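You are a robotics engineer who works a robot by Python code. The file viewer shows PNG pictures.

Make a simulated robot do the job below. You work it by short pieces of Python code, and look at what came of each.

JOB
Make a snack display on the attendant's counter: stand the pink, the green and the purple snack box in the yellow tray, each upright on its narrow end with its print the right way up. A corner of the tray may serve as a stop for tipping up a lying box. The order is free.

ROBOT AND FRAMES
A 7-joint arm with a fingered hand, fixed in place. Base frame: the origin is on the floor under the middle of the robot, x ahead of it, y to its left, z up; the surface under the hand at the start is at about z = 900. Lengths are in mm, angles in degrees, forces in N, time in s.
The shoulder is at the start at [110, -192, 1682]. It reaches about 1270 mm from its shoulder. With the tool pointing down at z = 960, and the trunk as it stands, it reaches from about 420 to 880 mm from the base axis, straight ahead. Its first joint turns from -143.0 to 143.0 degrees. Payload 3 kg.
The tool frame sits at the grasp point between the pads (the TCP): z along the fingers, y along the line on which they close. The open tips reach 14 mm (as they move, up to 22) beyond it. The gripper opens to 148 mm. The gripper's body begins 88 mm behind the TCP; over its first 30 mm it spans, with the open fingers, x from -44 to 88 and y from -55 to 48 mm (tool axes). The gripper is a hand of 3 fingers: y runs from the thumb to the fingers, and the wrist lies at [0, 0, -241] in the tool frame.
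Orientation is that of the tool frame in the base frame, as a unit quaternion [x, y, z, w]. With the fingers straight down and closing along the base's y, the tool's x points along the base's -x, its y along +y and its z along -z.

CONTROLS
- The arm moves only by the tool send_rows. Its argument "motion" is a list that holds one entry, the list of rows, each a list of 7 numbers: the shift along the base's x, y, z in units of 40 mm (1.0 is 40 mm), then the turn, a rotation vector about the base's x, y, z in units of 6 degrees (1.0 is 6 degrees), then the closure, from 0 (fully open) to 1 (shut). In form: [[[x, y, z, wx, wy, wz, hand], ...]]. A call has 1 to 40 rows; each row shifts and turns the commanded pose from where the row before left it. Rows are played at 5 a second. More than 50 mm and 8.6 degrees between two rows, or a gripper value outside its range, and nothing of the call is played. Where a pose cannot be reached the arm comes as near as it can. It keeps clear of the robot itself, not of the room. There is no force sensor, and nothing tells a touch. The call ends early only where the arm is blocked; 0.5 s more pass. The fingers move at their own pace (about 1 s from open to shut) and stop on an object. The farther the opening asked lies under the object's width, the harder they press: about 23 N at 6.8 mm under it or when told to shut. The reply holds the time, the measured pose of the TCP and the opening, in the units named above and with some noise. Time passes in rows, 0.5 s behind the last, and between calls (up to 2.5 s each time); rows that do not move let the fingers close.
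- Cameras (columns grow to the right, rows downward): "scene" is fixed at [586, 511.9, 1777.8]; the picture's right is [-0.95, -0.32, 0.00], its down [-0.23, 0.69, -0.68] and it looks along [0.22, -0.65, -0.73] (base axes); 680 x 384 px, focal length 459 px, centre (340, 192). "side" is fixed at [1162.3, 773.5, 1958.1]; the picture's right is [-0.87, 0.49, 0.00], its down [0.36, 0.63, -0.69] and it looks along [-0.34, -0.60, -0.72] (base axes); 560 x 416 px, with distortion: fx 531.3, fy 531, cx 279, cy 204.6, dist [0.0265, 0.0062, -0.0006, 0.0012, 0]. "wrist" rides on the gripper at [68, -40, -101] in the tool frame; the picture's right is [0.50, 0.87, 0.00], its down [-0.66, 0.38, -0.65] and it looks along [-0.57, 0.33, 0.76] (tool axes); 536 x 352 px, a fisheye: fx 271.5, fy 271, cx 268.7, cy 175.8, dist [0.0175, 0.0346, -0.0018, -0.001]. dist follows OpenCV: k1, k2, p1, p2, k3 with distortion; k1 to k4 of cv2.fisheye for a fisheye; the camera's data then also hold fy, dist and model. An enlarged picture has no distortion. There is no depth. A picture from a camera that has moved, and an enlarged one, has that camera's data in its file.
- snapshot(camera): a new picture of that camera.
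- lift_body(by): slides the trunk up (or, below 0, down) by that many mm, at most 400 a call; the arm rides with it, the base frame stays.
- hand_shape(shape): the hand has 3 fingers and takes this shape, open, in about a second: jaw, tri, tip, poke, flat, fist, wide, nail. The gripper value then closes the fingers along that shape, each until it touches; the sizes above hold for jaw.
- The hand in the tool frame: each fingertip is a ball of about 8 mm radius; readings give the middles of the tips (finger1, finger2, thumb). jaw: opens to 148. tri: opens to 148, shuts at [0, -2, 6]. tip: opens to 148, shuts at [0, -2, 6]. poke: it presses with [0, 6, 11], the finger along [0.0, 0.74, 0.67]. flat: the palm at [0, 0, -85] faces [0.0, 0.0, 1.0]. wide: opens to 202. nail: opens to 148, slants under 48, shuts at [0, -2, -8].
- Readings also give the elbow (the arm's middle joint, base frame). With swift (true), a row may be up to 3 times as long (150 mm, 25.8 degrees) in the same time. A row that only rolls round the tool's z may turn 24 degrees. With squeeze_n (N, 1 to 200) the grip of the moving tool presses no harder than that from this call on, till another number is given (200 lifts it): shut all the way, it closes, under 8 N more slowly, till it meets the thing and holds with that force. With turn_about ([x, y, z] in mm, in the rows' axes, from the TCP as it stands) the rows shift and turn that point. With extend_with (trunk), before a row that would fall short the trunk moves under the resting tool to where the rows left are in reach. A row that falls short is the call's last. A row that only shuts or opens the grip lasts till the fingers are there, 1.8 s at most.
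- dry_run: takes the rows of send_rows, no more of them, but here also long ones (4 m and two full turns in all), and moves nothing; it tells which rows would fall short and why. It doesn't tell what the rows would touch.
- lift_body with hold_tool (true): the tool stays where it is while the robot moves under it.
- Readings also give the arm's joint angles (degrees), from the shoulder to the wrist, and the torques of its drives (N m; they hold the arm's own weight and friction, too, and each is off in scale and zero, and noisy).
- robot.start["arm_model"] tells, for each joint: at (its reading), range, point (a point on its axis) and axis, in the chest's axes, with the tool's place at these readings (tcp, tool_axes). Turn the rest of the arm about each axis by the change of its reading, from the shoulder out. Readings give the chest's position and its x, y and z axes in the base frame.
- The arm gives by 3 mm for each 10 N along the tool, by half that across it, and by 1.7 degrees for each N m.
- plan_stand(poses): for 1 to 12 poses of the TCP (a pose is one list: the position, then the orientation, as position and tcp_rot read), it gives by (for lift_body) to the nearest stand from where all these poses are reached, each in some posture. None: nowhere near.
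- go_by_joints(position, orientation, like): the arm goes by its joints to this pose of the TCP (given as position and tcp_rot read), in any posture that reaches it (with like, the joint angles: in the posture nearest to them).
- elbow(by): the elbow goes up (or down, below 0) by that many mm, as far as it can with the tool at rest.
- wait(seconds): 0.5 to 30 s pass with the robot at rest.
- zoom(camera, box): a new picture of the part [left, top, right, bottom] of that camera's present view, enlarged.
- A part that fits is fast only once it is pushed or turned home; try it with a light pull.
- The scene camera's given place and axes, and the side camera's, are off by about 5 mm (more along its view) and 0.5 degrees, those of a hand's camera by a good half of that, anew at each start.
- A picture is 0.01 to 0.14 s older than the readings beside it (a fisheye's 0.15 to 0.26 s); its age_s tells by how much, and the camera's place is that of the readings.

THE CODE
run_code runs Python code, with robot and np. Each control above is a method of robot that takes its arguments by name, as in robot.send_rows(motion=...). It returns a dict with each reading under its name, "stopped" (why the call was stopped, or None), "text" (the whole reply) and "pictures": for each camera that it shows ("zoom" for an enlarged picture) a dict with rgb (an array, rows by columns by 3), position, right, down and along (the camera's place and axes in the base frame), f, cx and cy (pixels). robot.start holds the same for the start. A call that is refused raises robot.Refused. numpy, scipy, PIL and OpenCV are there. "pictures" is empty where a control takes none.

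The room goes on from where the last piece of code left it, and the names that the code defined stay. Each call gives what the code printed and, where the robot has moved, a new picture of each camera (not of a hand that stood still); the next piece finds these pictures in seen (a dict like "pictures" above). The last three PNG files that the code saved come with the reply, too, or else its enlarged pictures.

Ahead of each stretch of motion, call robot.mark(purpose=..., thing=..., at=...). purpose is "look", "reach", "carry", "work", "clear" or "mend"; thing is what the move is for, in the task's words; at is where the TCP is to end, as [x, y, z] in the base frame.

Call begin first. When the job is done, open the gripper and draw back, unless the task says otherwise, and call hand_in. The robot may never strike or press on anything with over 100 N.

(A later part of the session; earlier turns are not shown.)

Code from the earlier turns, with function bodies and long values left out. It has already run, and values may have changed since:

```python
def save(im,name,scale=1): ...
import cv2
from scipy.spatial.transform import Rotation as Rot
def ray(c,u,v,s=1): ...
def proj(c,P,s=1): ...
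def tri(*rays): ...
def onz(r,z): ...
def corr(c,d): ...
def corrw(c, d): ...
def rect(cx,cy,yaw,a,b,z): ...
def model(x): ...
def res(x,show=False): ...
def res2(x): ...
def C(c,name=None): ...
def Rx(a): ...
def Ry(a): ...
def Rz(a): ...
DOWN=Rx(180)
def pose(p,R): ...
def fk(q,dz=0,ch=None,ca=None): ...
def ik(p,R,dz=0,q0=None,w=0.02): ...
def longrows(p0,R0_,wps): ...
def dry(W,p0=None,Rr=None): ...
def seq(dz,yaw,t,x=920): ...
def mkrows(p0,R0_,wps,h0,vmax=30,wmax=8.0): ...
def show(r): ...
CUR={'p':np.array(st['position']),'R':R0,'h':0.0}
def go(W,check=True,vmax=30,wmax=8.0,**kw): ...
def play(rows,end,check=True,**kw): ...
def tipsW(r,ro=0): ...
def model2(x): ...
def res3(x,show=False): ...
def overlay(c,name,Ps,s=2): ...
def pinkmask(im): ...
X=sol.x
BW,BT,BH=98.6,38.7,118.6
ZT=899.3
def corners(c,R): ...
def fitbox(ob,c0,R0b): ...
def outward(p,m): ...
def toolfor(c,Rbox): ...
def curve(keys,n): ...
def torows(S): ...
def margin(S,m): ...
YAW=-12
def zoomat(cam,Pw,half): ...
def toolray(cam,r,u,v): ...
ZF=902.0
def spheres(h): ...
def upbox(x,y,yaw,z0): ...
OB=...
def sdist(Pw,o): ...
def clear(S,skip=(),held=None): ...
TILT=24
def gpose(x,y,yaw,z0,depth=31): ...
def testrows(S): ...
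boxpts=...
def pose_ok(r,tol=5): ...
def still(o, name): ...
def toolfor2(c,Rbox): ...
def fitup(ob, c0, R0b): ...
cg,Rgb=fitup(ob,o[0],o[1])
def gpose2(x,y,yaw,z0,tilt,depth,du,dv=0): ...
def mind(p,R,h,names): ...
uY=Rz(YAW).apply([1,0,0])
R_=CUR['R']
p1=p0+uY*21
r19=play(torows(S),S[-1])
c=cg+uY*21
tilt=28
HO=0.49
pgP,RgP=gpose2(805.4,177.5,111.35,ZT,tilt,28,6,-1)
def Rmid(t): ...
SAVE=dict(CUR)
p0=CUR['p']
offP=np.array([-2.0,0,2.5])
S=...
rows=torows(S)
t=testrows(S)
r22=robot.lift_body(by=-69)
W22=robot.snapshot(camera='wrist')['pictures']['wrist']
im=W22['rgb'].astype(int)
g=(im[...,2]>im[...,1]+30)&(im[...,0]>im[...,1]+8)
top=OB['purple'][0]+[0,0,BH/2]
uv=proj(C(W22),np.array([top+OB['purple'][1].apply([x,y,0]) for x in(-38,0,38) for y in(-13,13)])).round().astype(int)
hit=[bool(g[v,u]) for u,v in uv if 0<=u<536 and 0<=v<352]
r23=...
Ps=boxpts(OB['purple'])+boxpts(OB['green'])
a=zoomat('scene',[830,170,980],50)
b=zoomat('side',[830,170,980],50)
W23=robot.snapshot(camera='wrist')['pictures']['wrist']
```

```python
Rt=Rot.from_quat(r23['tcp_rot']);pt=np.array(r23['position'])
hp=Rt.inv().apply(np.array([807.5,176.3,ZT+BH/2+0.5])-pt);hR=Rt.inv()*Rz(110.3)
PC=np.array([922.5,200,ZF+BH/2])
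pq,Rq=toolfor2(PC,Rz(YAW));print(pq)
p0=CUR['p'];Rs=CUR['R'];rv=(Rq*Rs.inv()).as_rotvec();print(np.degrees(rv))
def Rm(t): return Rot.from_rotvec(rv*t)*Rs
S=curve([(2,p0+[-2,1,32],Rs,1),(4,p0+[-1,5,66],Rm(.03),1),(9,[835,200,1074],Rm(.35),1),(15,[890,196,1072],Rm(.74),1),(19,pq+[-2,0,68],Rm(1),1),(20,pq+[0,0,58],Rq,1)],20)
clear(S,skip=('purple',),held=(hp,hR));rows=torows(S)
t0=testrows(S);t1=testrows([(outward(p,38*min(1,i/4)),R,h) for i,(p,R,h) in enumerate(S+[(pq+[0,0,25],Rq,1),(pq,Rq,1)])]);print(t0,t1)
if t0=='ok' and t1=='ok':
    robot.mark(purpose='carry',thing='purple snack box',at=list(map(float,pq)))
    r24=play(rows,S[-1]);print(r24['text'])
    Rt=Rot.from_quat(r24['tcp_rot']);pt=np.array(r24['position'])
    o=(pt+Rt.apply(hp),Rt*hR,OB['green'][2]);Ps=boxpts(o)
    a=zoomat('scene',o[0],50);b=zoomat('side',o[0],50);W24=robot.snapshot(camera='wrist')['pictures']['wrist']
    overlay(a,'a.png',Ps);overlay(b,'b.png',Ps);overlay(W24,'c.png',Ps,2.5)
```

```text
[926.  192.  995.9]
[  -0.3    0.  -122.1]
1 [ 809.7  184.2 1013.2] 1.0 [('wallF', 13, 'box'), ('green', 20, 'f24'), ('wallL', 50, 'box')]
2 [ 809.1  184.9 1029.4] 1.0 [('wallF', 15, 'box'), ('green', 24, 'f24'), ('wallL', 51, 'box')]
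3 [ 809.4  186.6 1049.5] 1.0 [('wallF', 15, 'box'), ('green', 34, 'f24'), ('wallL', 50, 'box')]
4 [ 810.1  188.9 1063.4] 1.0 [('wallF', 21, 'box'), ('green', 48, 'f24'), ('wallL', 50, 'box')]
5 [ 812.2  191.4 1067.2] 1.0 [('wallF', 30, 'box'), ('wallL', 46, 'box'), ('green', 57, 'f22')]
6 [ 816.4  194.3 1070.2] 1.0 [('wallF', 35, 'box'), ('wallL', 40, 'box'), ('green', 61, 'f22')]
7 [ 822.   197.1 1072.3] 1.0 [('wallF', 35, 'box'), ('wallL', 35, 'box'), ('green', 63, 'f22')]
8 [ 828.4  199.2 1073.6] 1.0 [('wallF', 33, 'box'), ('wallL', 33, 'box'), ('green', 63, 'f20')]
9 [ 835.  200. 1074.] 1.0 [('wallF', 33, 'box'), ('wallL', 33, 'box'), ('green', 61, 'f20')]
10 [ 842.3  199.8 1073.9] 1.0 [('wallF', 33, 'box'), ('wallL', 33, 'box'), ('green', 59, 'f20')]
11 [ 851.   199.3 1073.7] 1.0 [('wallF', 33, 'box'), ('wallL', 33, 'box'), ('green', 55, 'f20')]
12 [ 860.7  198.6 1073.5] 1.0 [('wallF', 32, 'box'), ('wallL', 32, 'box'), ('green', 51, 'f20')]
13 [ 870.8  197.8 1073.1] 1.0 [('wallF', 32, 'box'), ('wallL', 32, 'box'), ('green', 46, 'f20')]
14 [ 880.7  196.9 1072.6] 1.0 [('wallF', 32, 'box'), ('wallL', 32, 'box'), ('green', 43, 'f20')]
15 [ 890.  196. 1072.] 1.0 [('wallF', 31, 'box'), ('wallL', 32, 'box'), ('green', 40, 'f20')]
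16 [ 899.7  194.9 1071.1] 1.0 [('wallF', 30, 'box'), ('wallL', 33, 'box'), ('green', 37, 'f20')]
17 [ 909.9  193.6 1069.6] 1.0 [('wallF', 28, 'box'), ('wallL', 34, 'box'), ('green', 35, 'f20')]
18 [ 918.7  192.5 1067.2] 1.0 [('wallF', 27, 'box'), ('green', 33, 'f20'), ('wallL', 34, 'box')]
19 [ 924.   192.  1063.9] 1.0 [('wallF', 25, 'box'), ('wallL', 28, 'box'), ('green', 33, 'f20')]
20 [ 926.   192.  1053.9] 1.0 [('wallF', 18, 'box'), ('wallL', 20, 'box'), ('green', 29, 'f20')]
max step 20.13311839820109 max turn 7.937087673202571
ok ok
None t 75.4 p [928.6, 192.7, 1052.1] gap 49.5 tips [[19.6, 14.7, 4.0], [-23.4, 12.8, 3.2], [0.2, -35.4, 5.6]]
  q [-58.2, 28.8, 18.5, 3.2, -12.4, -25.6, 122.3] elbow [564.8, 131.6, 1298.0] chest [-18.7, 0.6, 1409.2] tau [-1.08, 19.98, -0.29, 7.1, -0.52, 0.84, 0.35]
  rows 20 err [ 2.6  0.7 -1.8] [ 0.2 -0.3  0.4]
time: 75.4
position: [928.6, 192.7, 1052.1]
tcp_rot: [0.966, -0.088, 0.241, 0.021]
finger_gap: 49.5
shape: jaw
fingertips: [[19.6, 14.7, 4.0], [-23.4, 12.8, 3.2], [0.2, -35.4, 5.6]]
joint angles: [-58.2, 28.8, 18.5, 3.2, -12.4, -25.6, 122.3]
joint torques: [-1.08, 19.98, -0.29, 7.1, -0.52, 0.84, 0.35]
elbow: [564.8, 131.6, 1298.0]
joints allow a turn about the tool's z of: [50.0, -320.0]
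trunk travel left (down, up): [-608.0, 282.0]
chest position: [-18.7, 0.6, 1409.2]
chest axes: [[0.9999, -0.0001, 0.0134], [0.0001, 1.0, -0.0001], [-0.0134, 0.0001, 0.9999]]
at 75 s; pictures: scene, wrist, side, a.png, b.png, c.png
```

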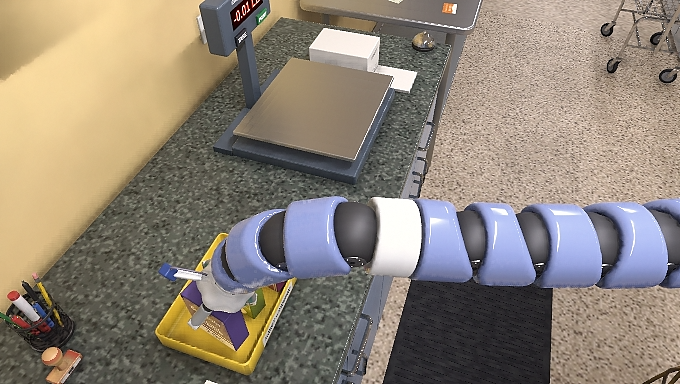

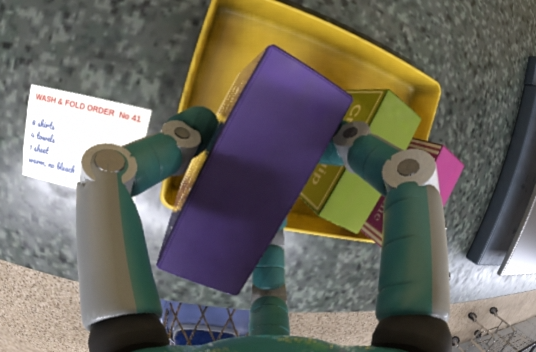

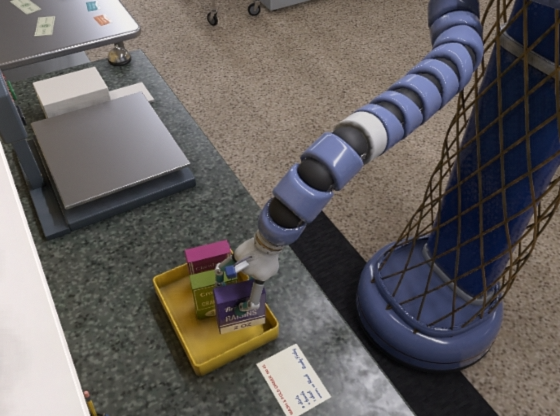

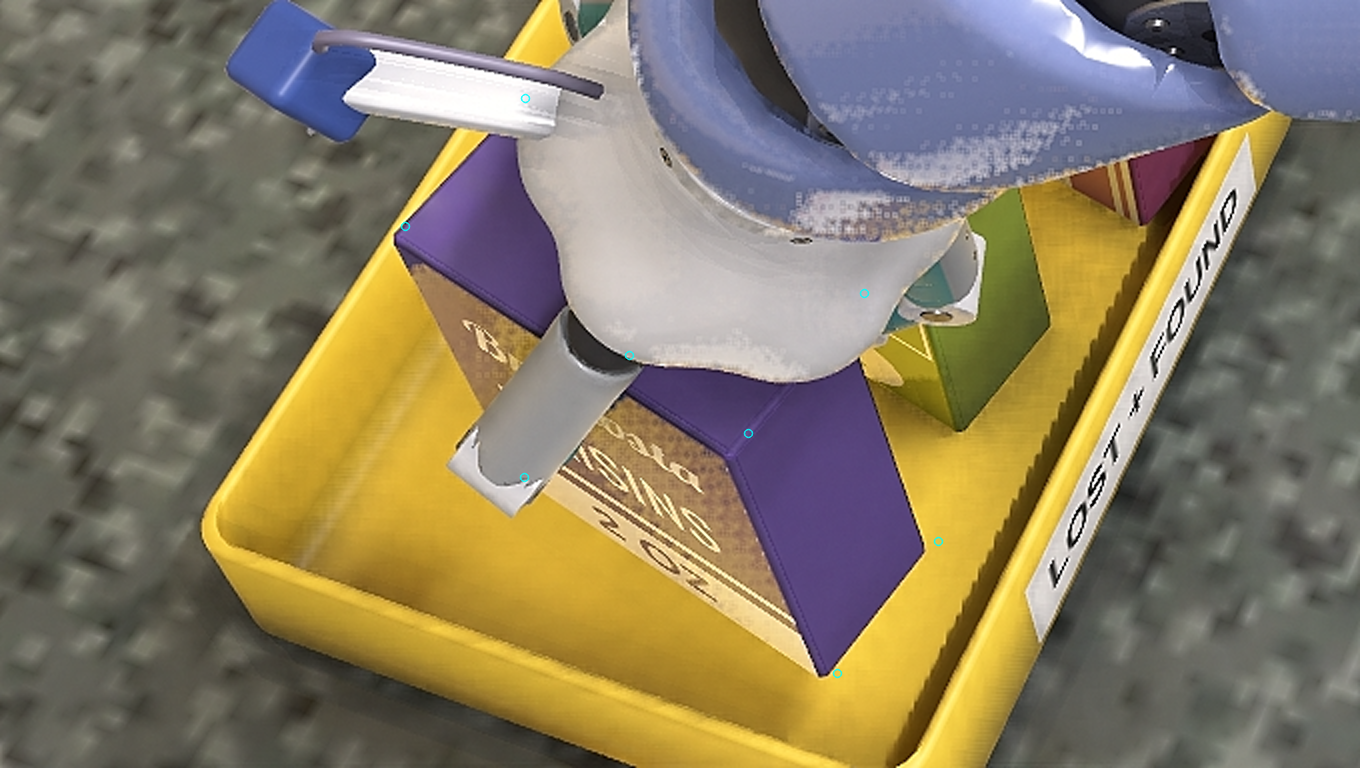

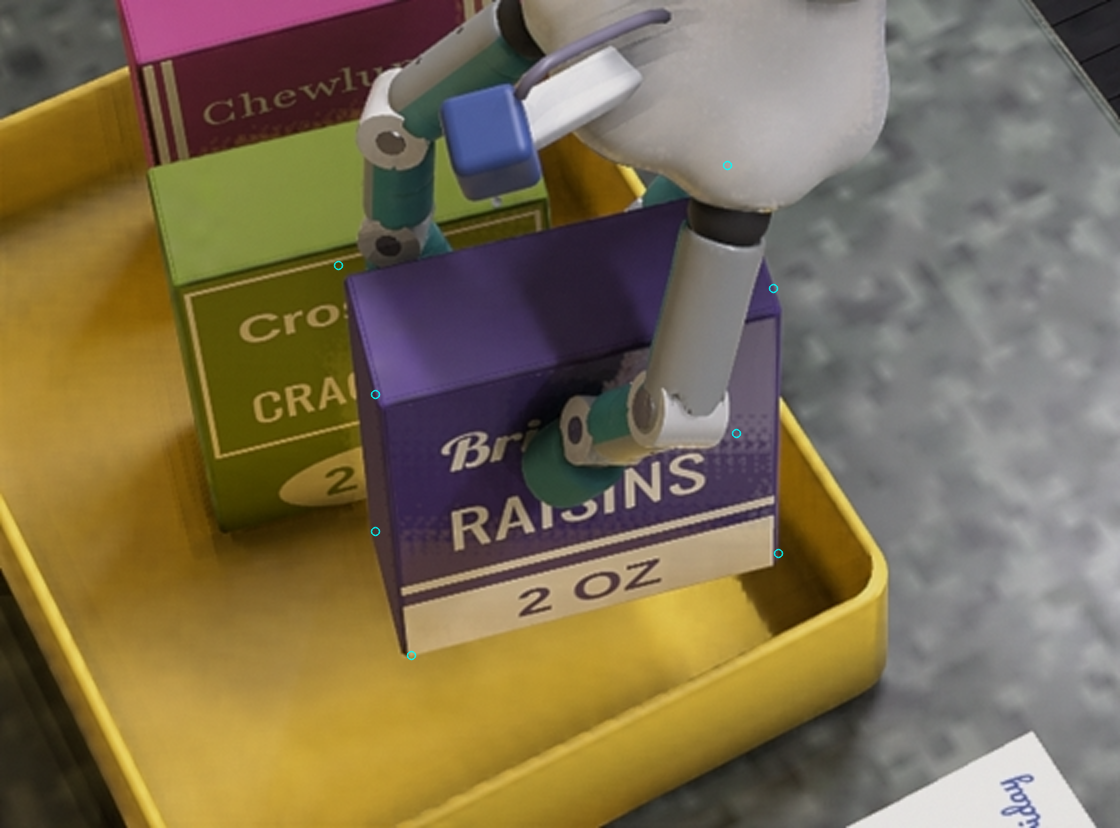

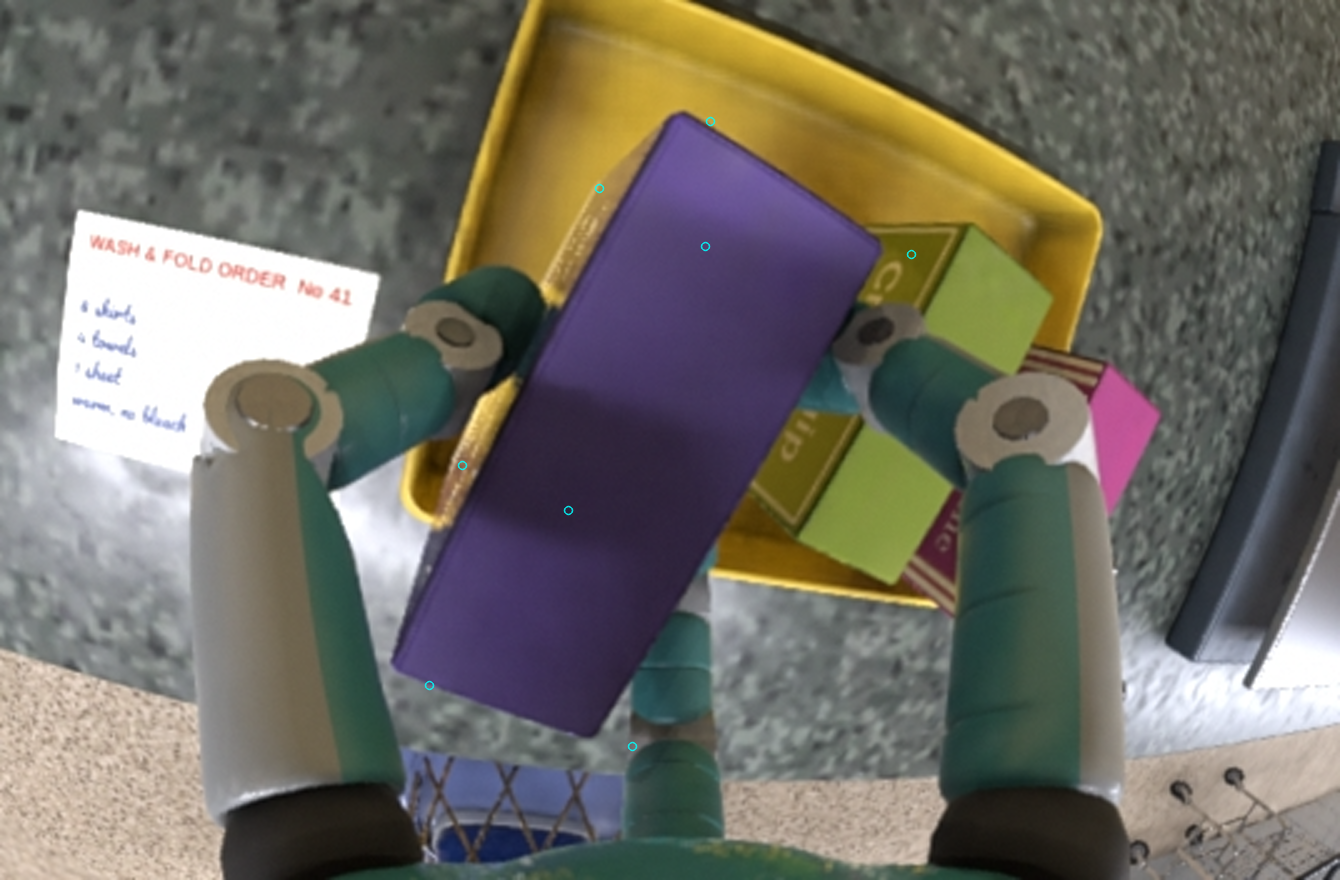

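```python
ob=[(a,2,(1,1,1),393,237),(a,2,(-1,1,1),731,461),(a,2,(-1,1,-1),822,679),(a,2,(-1,-1,-1),925,550),
    (b,2,(1,-1,1),344,277),(b,2,(1,1,1),382,406),(b,2,(-1,1,1),781,310),(b,2,(1,1,-1),405,656),(b,2,(-1,1,-1),776,565),
    (W24,2.5,(1,1,1),678,106),(W24,2.5,(1,-1,1),886,241),(W24,2.5,(-1,1,1),388,666),(W24,2.5,(-1,-1,1),593,742)]
cq,Rqb=fitup(ob,o[0],o[1])
hp=Rt.inv().apply(cq-pt);hR=Rt.inv()*Rqb
off=pt-CUR['p'];Roff=Rt*CUR['R'].inv()
pq,Rq=toolfor2([923.5,198.5,ZF-0.5+BH/2],Rz(YAW))
pc=pq-off*0.9;Rc=Roff.inv()*Rq;print(pq,pc)
S=curve([(2,pc+[0,0,24],Rc,1),(4,pc+[0,0,5],Rc,1),(5.5,pc,Rc,1)],6)
clear(S,skip=('purple',),held=(hp,hR))
t1=testrows([(outward(p,38),R,h) for p,R,h in S]);print(t1)
if t1=='ok' and abs(np.degrees((Rc*CUR['R'].inv()).magnitude()))<6:
    r25=play(torows(S),S[-1]);print(r25['text'])
    Rt=Rot.from_quat(r25['tcp_rot']);pt=np.array(r25['position'])
    o=(pt+Rt.apply(hp),Rt*hR,OB['green'][2]);Ps=boxpts(o);print(o[0],o[0][2]-BH/2)
    a=zoomat('scene',o[0],45);b=zoomat('side',o[0],45)
    overlay(a,'a.png',Ps);overlay(b,'b.png',Ps)
```

```text
res [-4.  5. -2.  1.  1.  3.  2. -1.  3. -1. -1.  3.  2.  3. -1.  3. -1.  1.  2. -2.  5.  3.  2.  3.  2.  0.]
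centre [ 926.4  204.6 1018. ] turn [-2.1 -0.6 -1.2] up [-0.015, 0.033, 0.999] yaw -12.8
[926.4 185.5 994.4] [924.  184.9 996.1]
1 [ 924.7  187.4 1036.3] 1.0 [('wallF', 12, 'box'), ('wallL', 16, 'box'), ('green', 22, 'f20')]
2 [ 924.1  184.9 1022.2] 1.0 [('wallF', 11, 'box'), ('wallL', 17, 'box'), ('green', 20, 'f20')]
3 [ 924.   184.9 1011.3] 1.0 [('wallF', 10, 'box'), ('wallL', 18, 'box'), ('green', 19, 'f11')]
4 [ 924.   184.9 1003. ] 1.0 [('wallF', 10, 'box'), ('green', 16, 'f12'), ('wallL', 18, 'box')]
5 [924.  184.9 998.4] 1.0 [('wallF', 10, 'box'), ('green', 14, 'f12'), ('wallL', 18, 'box')]
6 [924.  184.9 996.1] 1.0 [('wallF', 10, 'box'), ('green', 13, 'f12'), ('wallL', 18, 'box')]
ok
max step 18.213570006700603 max turn 1.0264431474549502
None t 76.7 p [927.0, 186.1, 995.9] gap 49.5 tips [[19.6, 14.7, 4.0], [-23.4, 12.8, 3.2], [0.2, -35.4, 5.6]]
  q [-58.8, 27.5, 19.6, 2.6, -7.5, -23.8, 121.9] elbow [564.4, 120.4, 1262.9] chest [-18.8, 0.5, 1409.2] tau [-1.26, 14.13, -0.48, 0.29, -0.23, -0.79, 0.29]
  rows 6 err [ 3.   1.2 -0.2] [ 0.  -0.3  0. ]
time: 76.7
position: [927.0, 186.1, 995.9]
tcp_rot: [0.968, -0.088, 0.233, 0.006]
finger_gap: 49.5
shape: jaw
fingertips: [[19.6, 14.7, 4.0], [-23.4, 12.8, 3.2], [0.2, -35.4, 5.6]]
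joint angles: [-58.8, 27.5, 19.6, 2.6, -7.5, -23.8, 121.9]
joint torques: [-1.26, 14.13, -0.48, 0.29, -0.23, -0.79, 0.29]
elbow: [564.4, 120.4, 1262.9]
joints allow a turn about the tool's z of: [50.0, -300.0]
trunk travel left (down, up): [-608.0, 282.0]
chest position: [-18.8, 0.5, 1409.2]
chest axes: [[0.9999, 0.0, 0.0134], [0.0, 1.0, -0.0001], [-0.0134, 0.0001, 0.9999]]
[924.2 199.1 962.2] 902.9146095769697
at 77 s; pictures: scene, wrist, side, a.png, b.png
```

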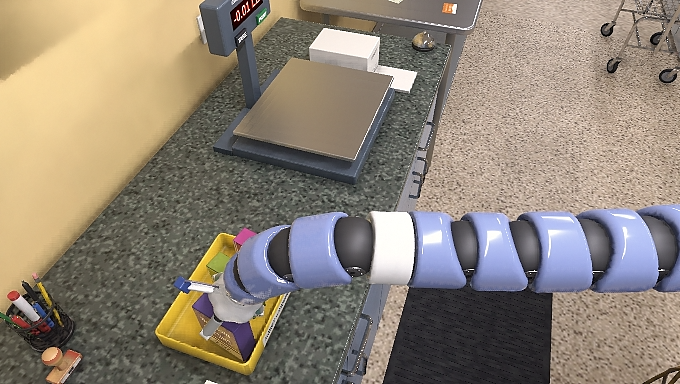

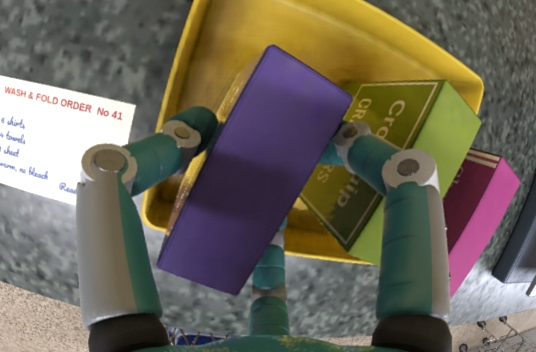

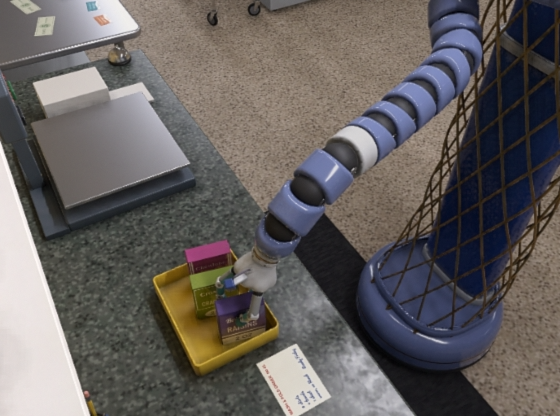

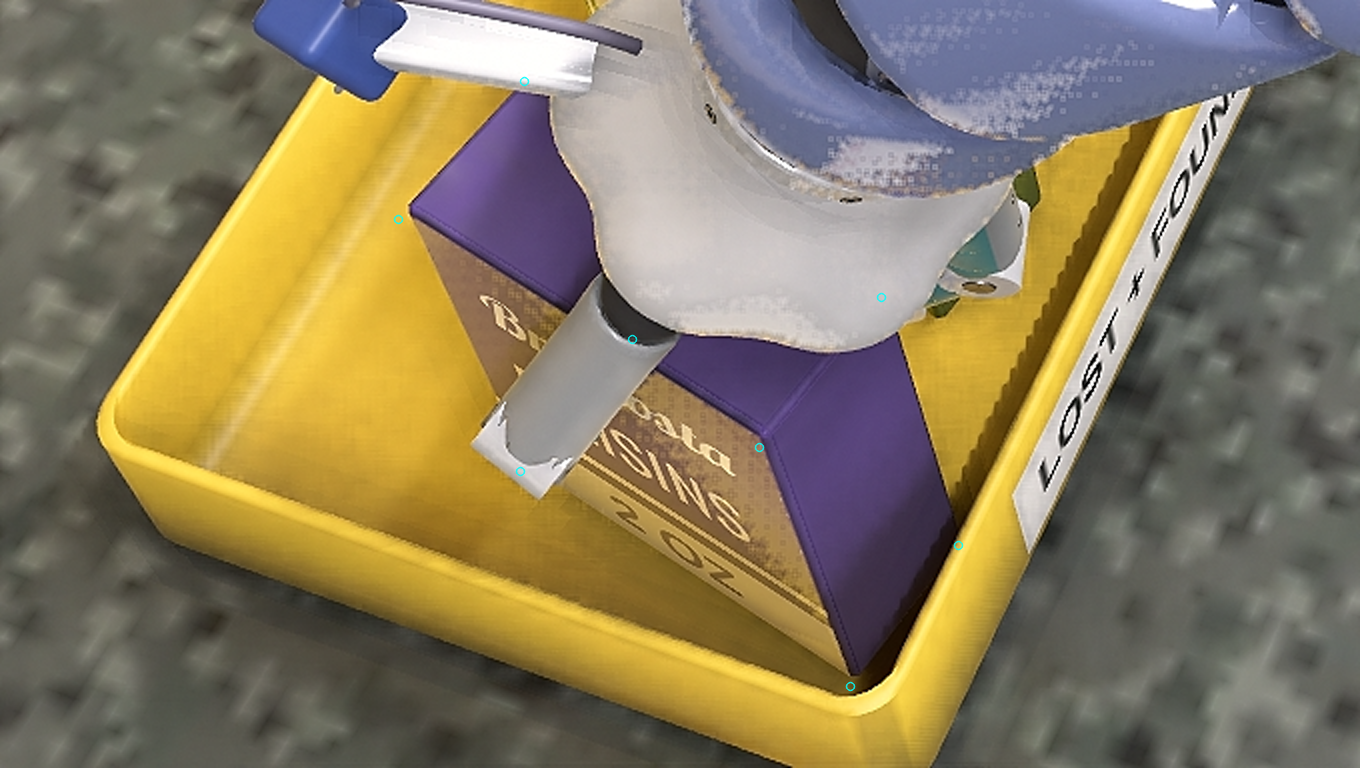

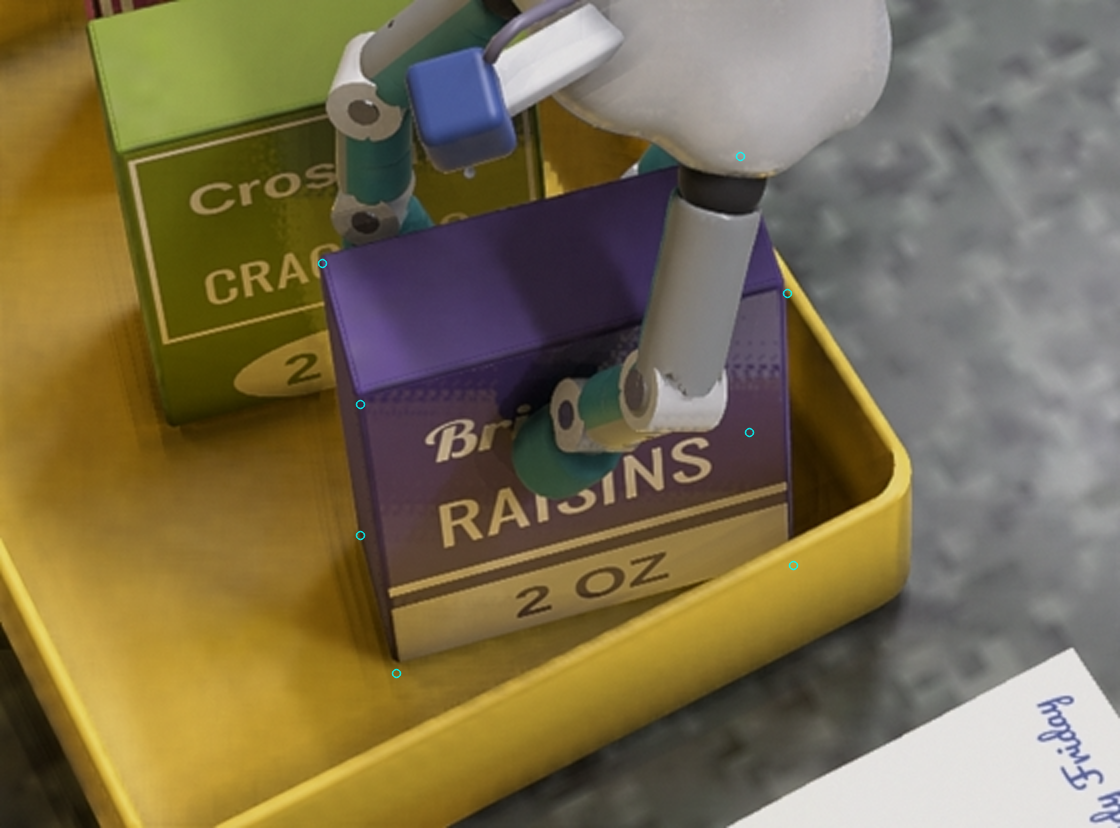

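```python
OB['purple']=upbox(923.0,197.0,-12,ZF+0.5)
HO=0.47;SAVE=dict(CUR);CUR.update(h=HO);p0=CUR['p'];R_=CUR['R']
S=curve([(2,p0+[0,0,36],R_,HO),(4,p0+[-8,1,80],R_,HO),(6,p0+[-32,-2,125],R_,0.2),(8,p0+[-62,-8,160],R_,0.0)],8)
clear(S);rows=torows(S);t=testrows(S);print(t);CUR.update(SAVE)
if t=='ok':
    robot.mark(purpose='clear',thing='purple snack box',at=list(map(float,S[-1][0])))
    r26=play([[0,0,0,0,0,0,HO]],(CUR['p'],CUR['R'],HO))
    if r26['finger_gap']>70:
        r27=play(rows,S[-1]);print(r27['text'])
        Ps=boxpts(OB['green'])+boxpts(OB['pink'])+boxpts(OB['purple'])
        a=zoomat('scene',[940,120,950],80);b=zoomat('side',[940,120,950],75)
        overlay(a,'a.png',Ps);overlay(b,'b.png',Ps)
```

```text
1 [ 924.   184.9 1013.1] 0.47 [('purple', 5, 'f10'), ('green', 13, 'f11'), ('wallF', 31, 'f20')]
2 [ 924.   184.9 1032.1] 0.47 [('purple', 6, 'f20'), ('green', 17, 'f10'), ('wallF', 45, 'f20')]
3 [ 921.5  185.4 1053.5] 0.47 [('purple', 6, 'f20'), ('green', 20, 'f20'), ('wallF', 63, 'f20')]
4 [ 916.   185.9 1076.1] 0.47 [('purple', 13, 'f20'), ('green', 26, 'f20'), ('wallF', 82, 'f20')]
5 [ 905.9  184.9 1099.2] 0.36 [('purple', 32, 'f20'), ('green', 43, 'f20'), ('pink', 97, 'f20')]
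6 [ 892.   182.9 1121.1] 0.2 [('purple', 54, 'f20'), ('green', 67, 'f20'), ('pink', 104, 'f20')]
7 [ 877.8  180.3 1139.7] 0.09 [('purple', 79, 'f20'), ('green', 92, 'f20'), ('pink', 116, 'f20')]
8 [ 862.   176.9 1156.1] 0.0 [('purple', 103, 'f20'), ('green', 117, 'f20'), ('pink', 131, 'f20')]
max step 25.94656216850825 max turn 0.0
ok
None t 77.9 p [927.2, 185.0, 995.0] gap 78.7 tips [[40.7, 24.5, 5.8], [-40.7, 23.2, 5.6], [-0.2, -48.8, 7.5]]
  q [-58.8, 27.5, 19.6, 2.6, -7.4, -23.8, 122.0] elbow [564.6, 118.9, 1258.3] chest [-18.8, 0.5, 1409.2] tau [-0.83, 17.01, 0.04, 5.22, -0.44, 0.42, 0.26]
  rows 1 err [ 3.2  0.1 -1.1] [ 0.1 -0.4  0. ]
None t 80.2 p [864.8, 177.8, 1152.2] gap 147.6 tips [[70.5, 41.4, 6.0], [-71.4, 40.2, 5.7], [-0.4, -82.1, 5.9]]
  q [-71.8, 26.3, 28.7, 10.3, -0.7, -33.7, 116.9] elbow [516.7, 116.7, 1309.0] chest [-19.0, 0.5, 1409.1] tau [-1.12, 13.38, 1.44, 5.07, -0.41, 0.84, 0.32]
  rows 8 err [ 2.8  0.9 -3.9] [ 0.  -0.2  0. ]
time: 80.2
position: [864.8, 177.8, 1152.2]
tcp_rot: [0.969, -0.088, 0.232, 0.006]
finger_gap: 147.6
shape: jaw
fingertips: [[70.5, 41.4, 6.0], [-71.4, 40.2, 5.7], [-0.4, -82.1, 5.9]]
joint angles: [-71.8, 26.3, 28.7, 10.3, -0.7, -33.7, 116.9]
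joint torques: [-1.12, 13.38, 1.44, 5.07, -0.41, 0.84, 0.32]
elbow: [516.7, 116.7, 1309.0]
joints allow a turn about the tool's z of: [50.0, -290.0]
trunk travel left (down, up): [-608.0, 282.0]
chest position: [-19.0, 0.5, 1409.1]
chest axes: [[0.9999, 0.0, 0.0136], [0.0, 1.0, -0.0001], [-0.0136, 0.0001, 0.9999]]
at 80 s; pictures: scene, wrist, side, a.png, b.png
```

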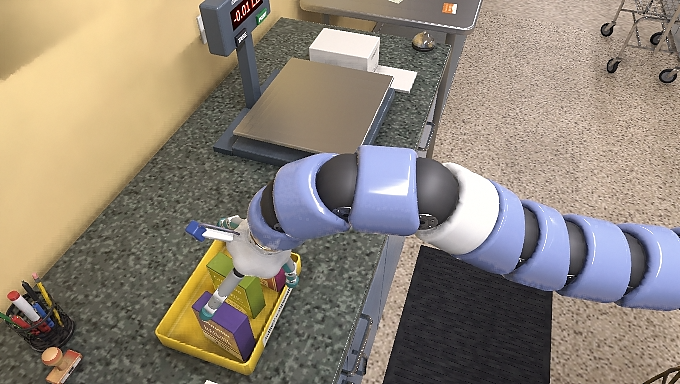

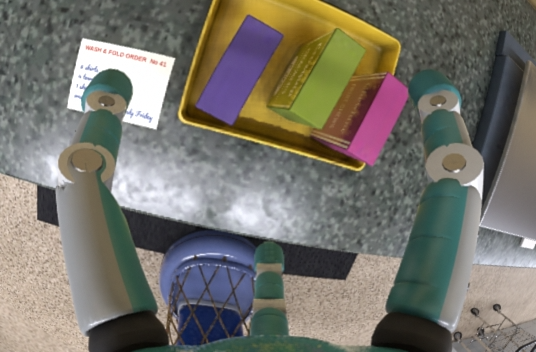

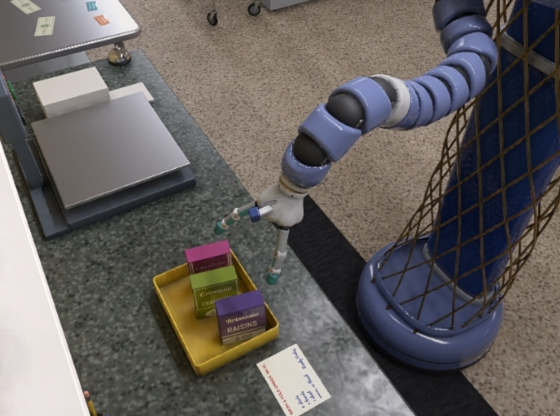

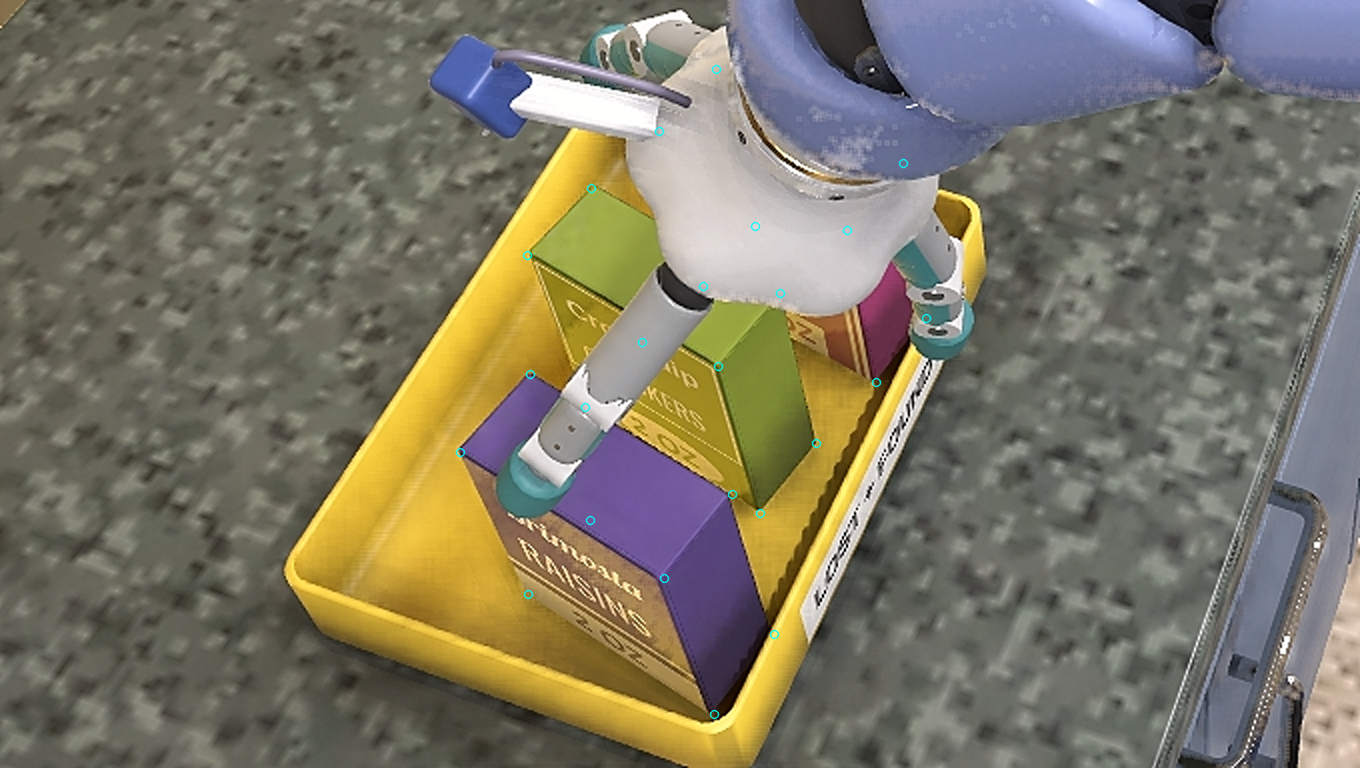

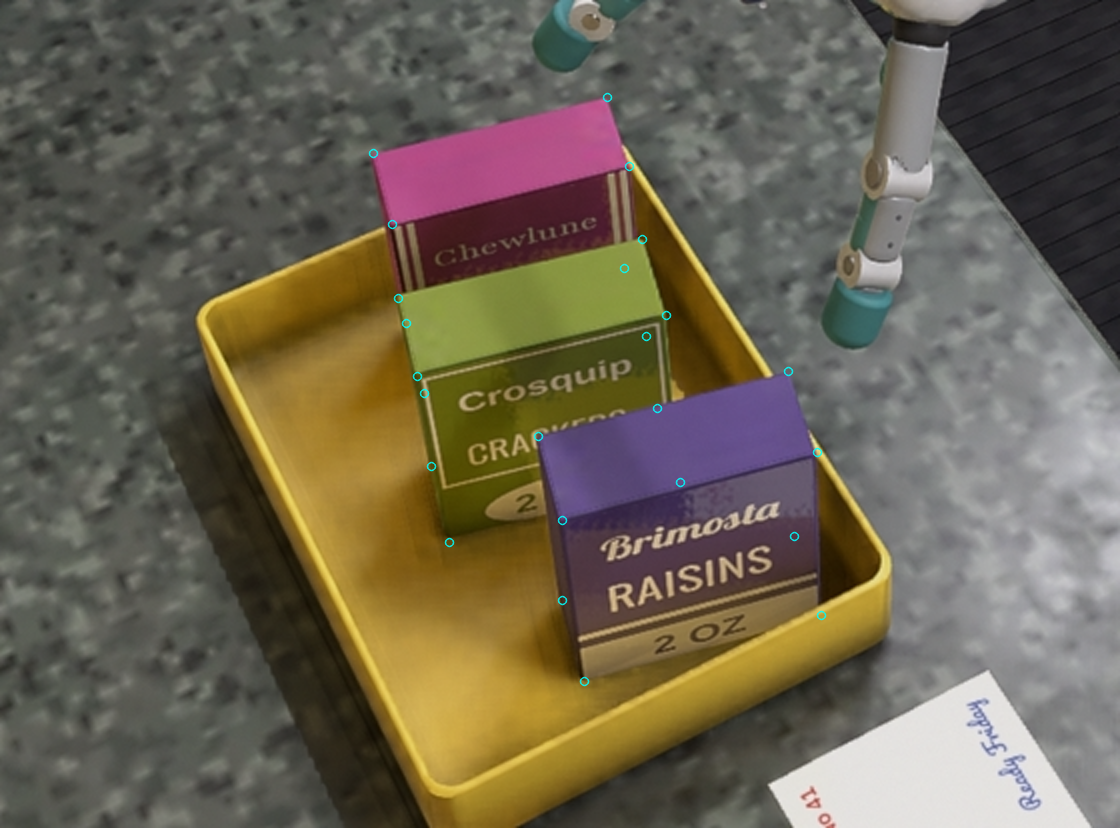

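```python
r28=robot.wait(seconds=1.5)
b2=zoomat('side',[940,120,950],75)
d=np.abs(cv2.GaussianBlur(b2['rgb'],(5,5),0).astype(int)-cv2.GaussianBlur(b['rgb'],(5,5),0).astype(int)).max(2)
print('changed pixels',(d>30).sum())
M=model2(X)
overlay(b2,'b.png',Ps+[M[f'tray{i}'] for i in(1,2,3,4)])
```

```text
changed pixels 34
at 82 s; pictures: scene, wrist, side, b.png
```

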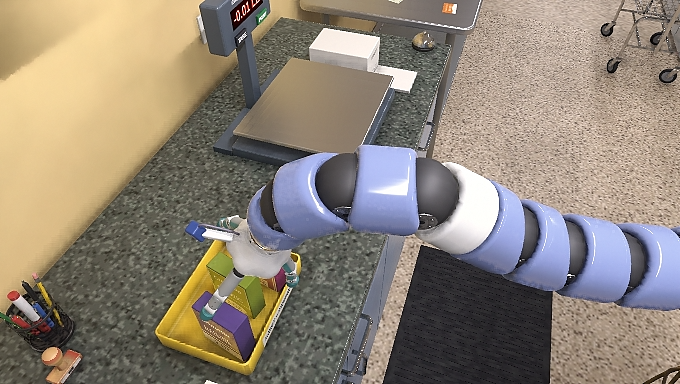

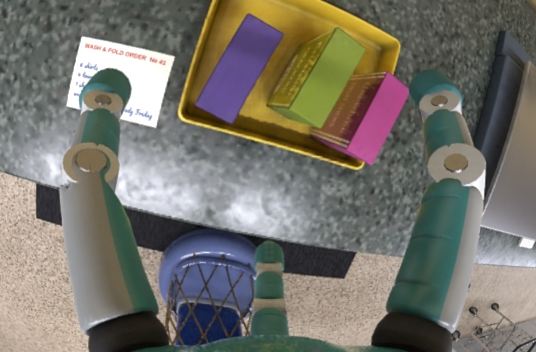

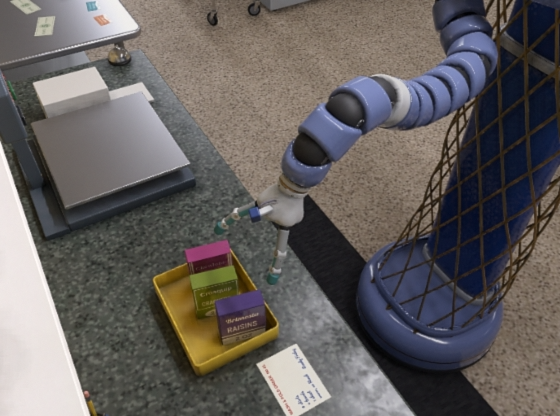

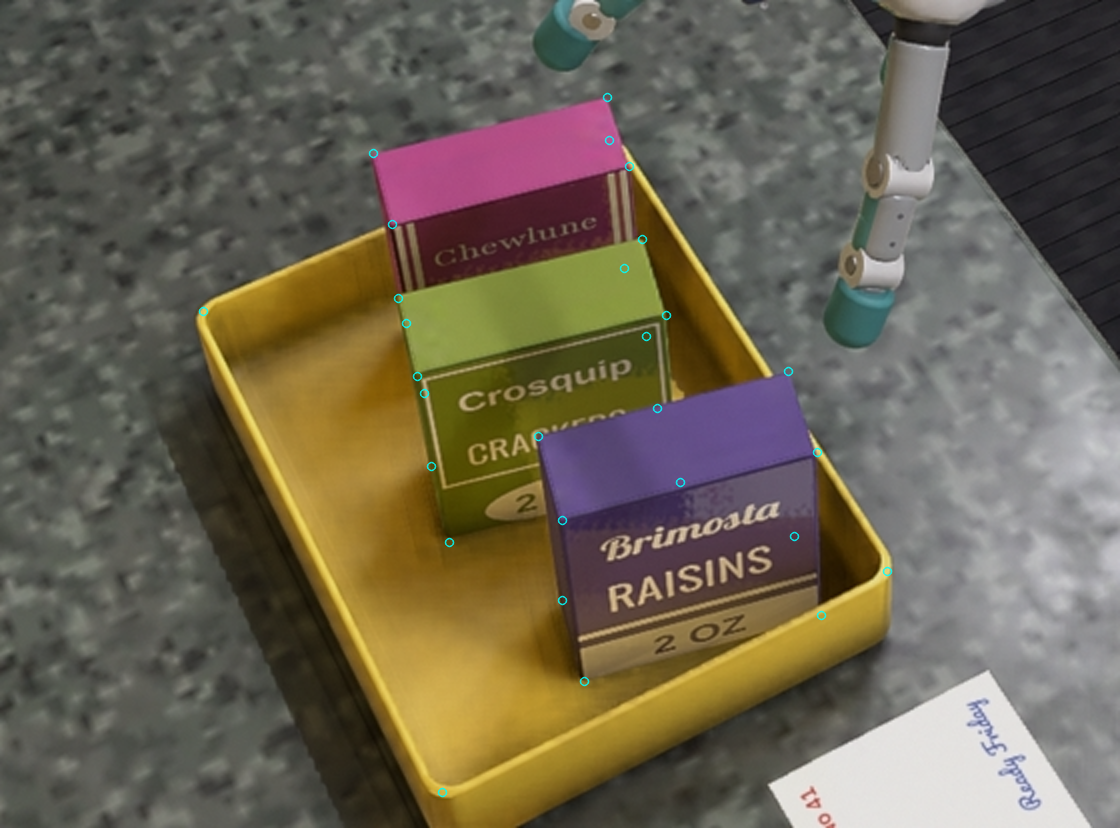

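Request:
hand_in()

```text
Handed in.
```

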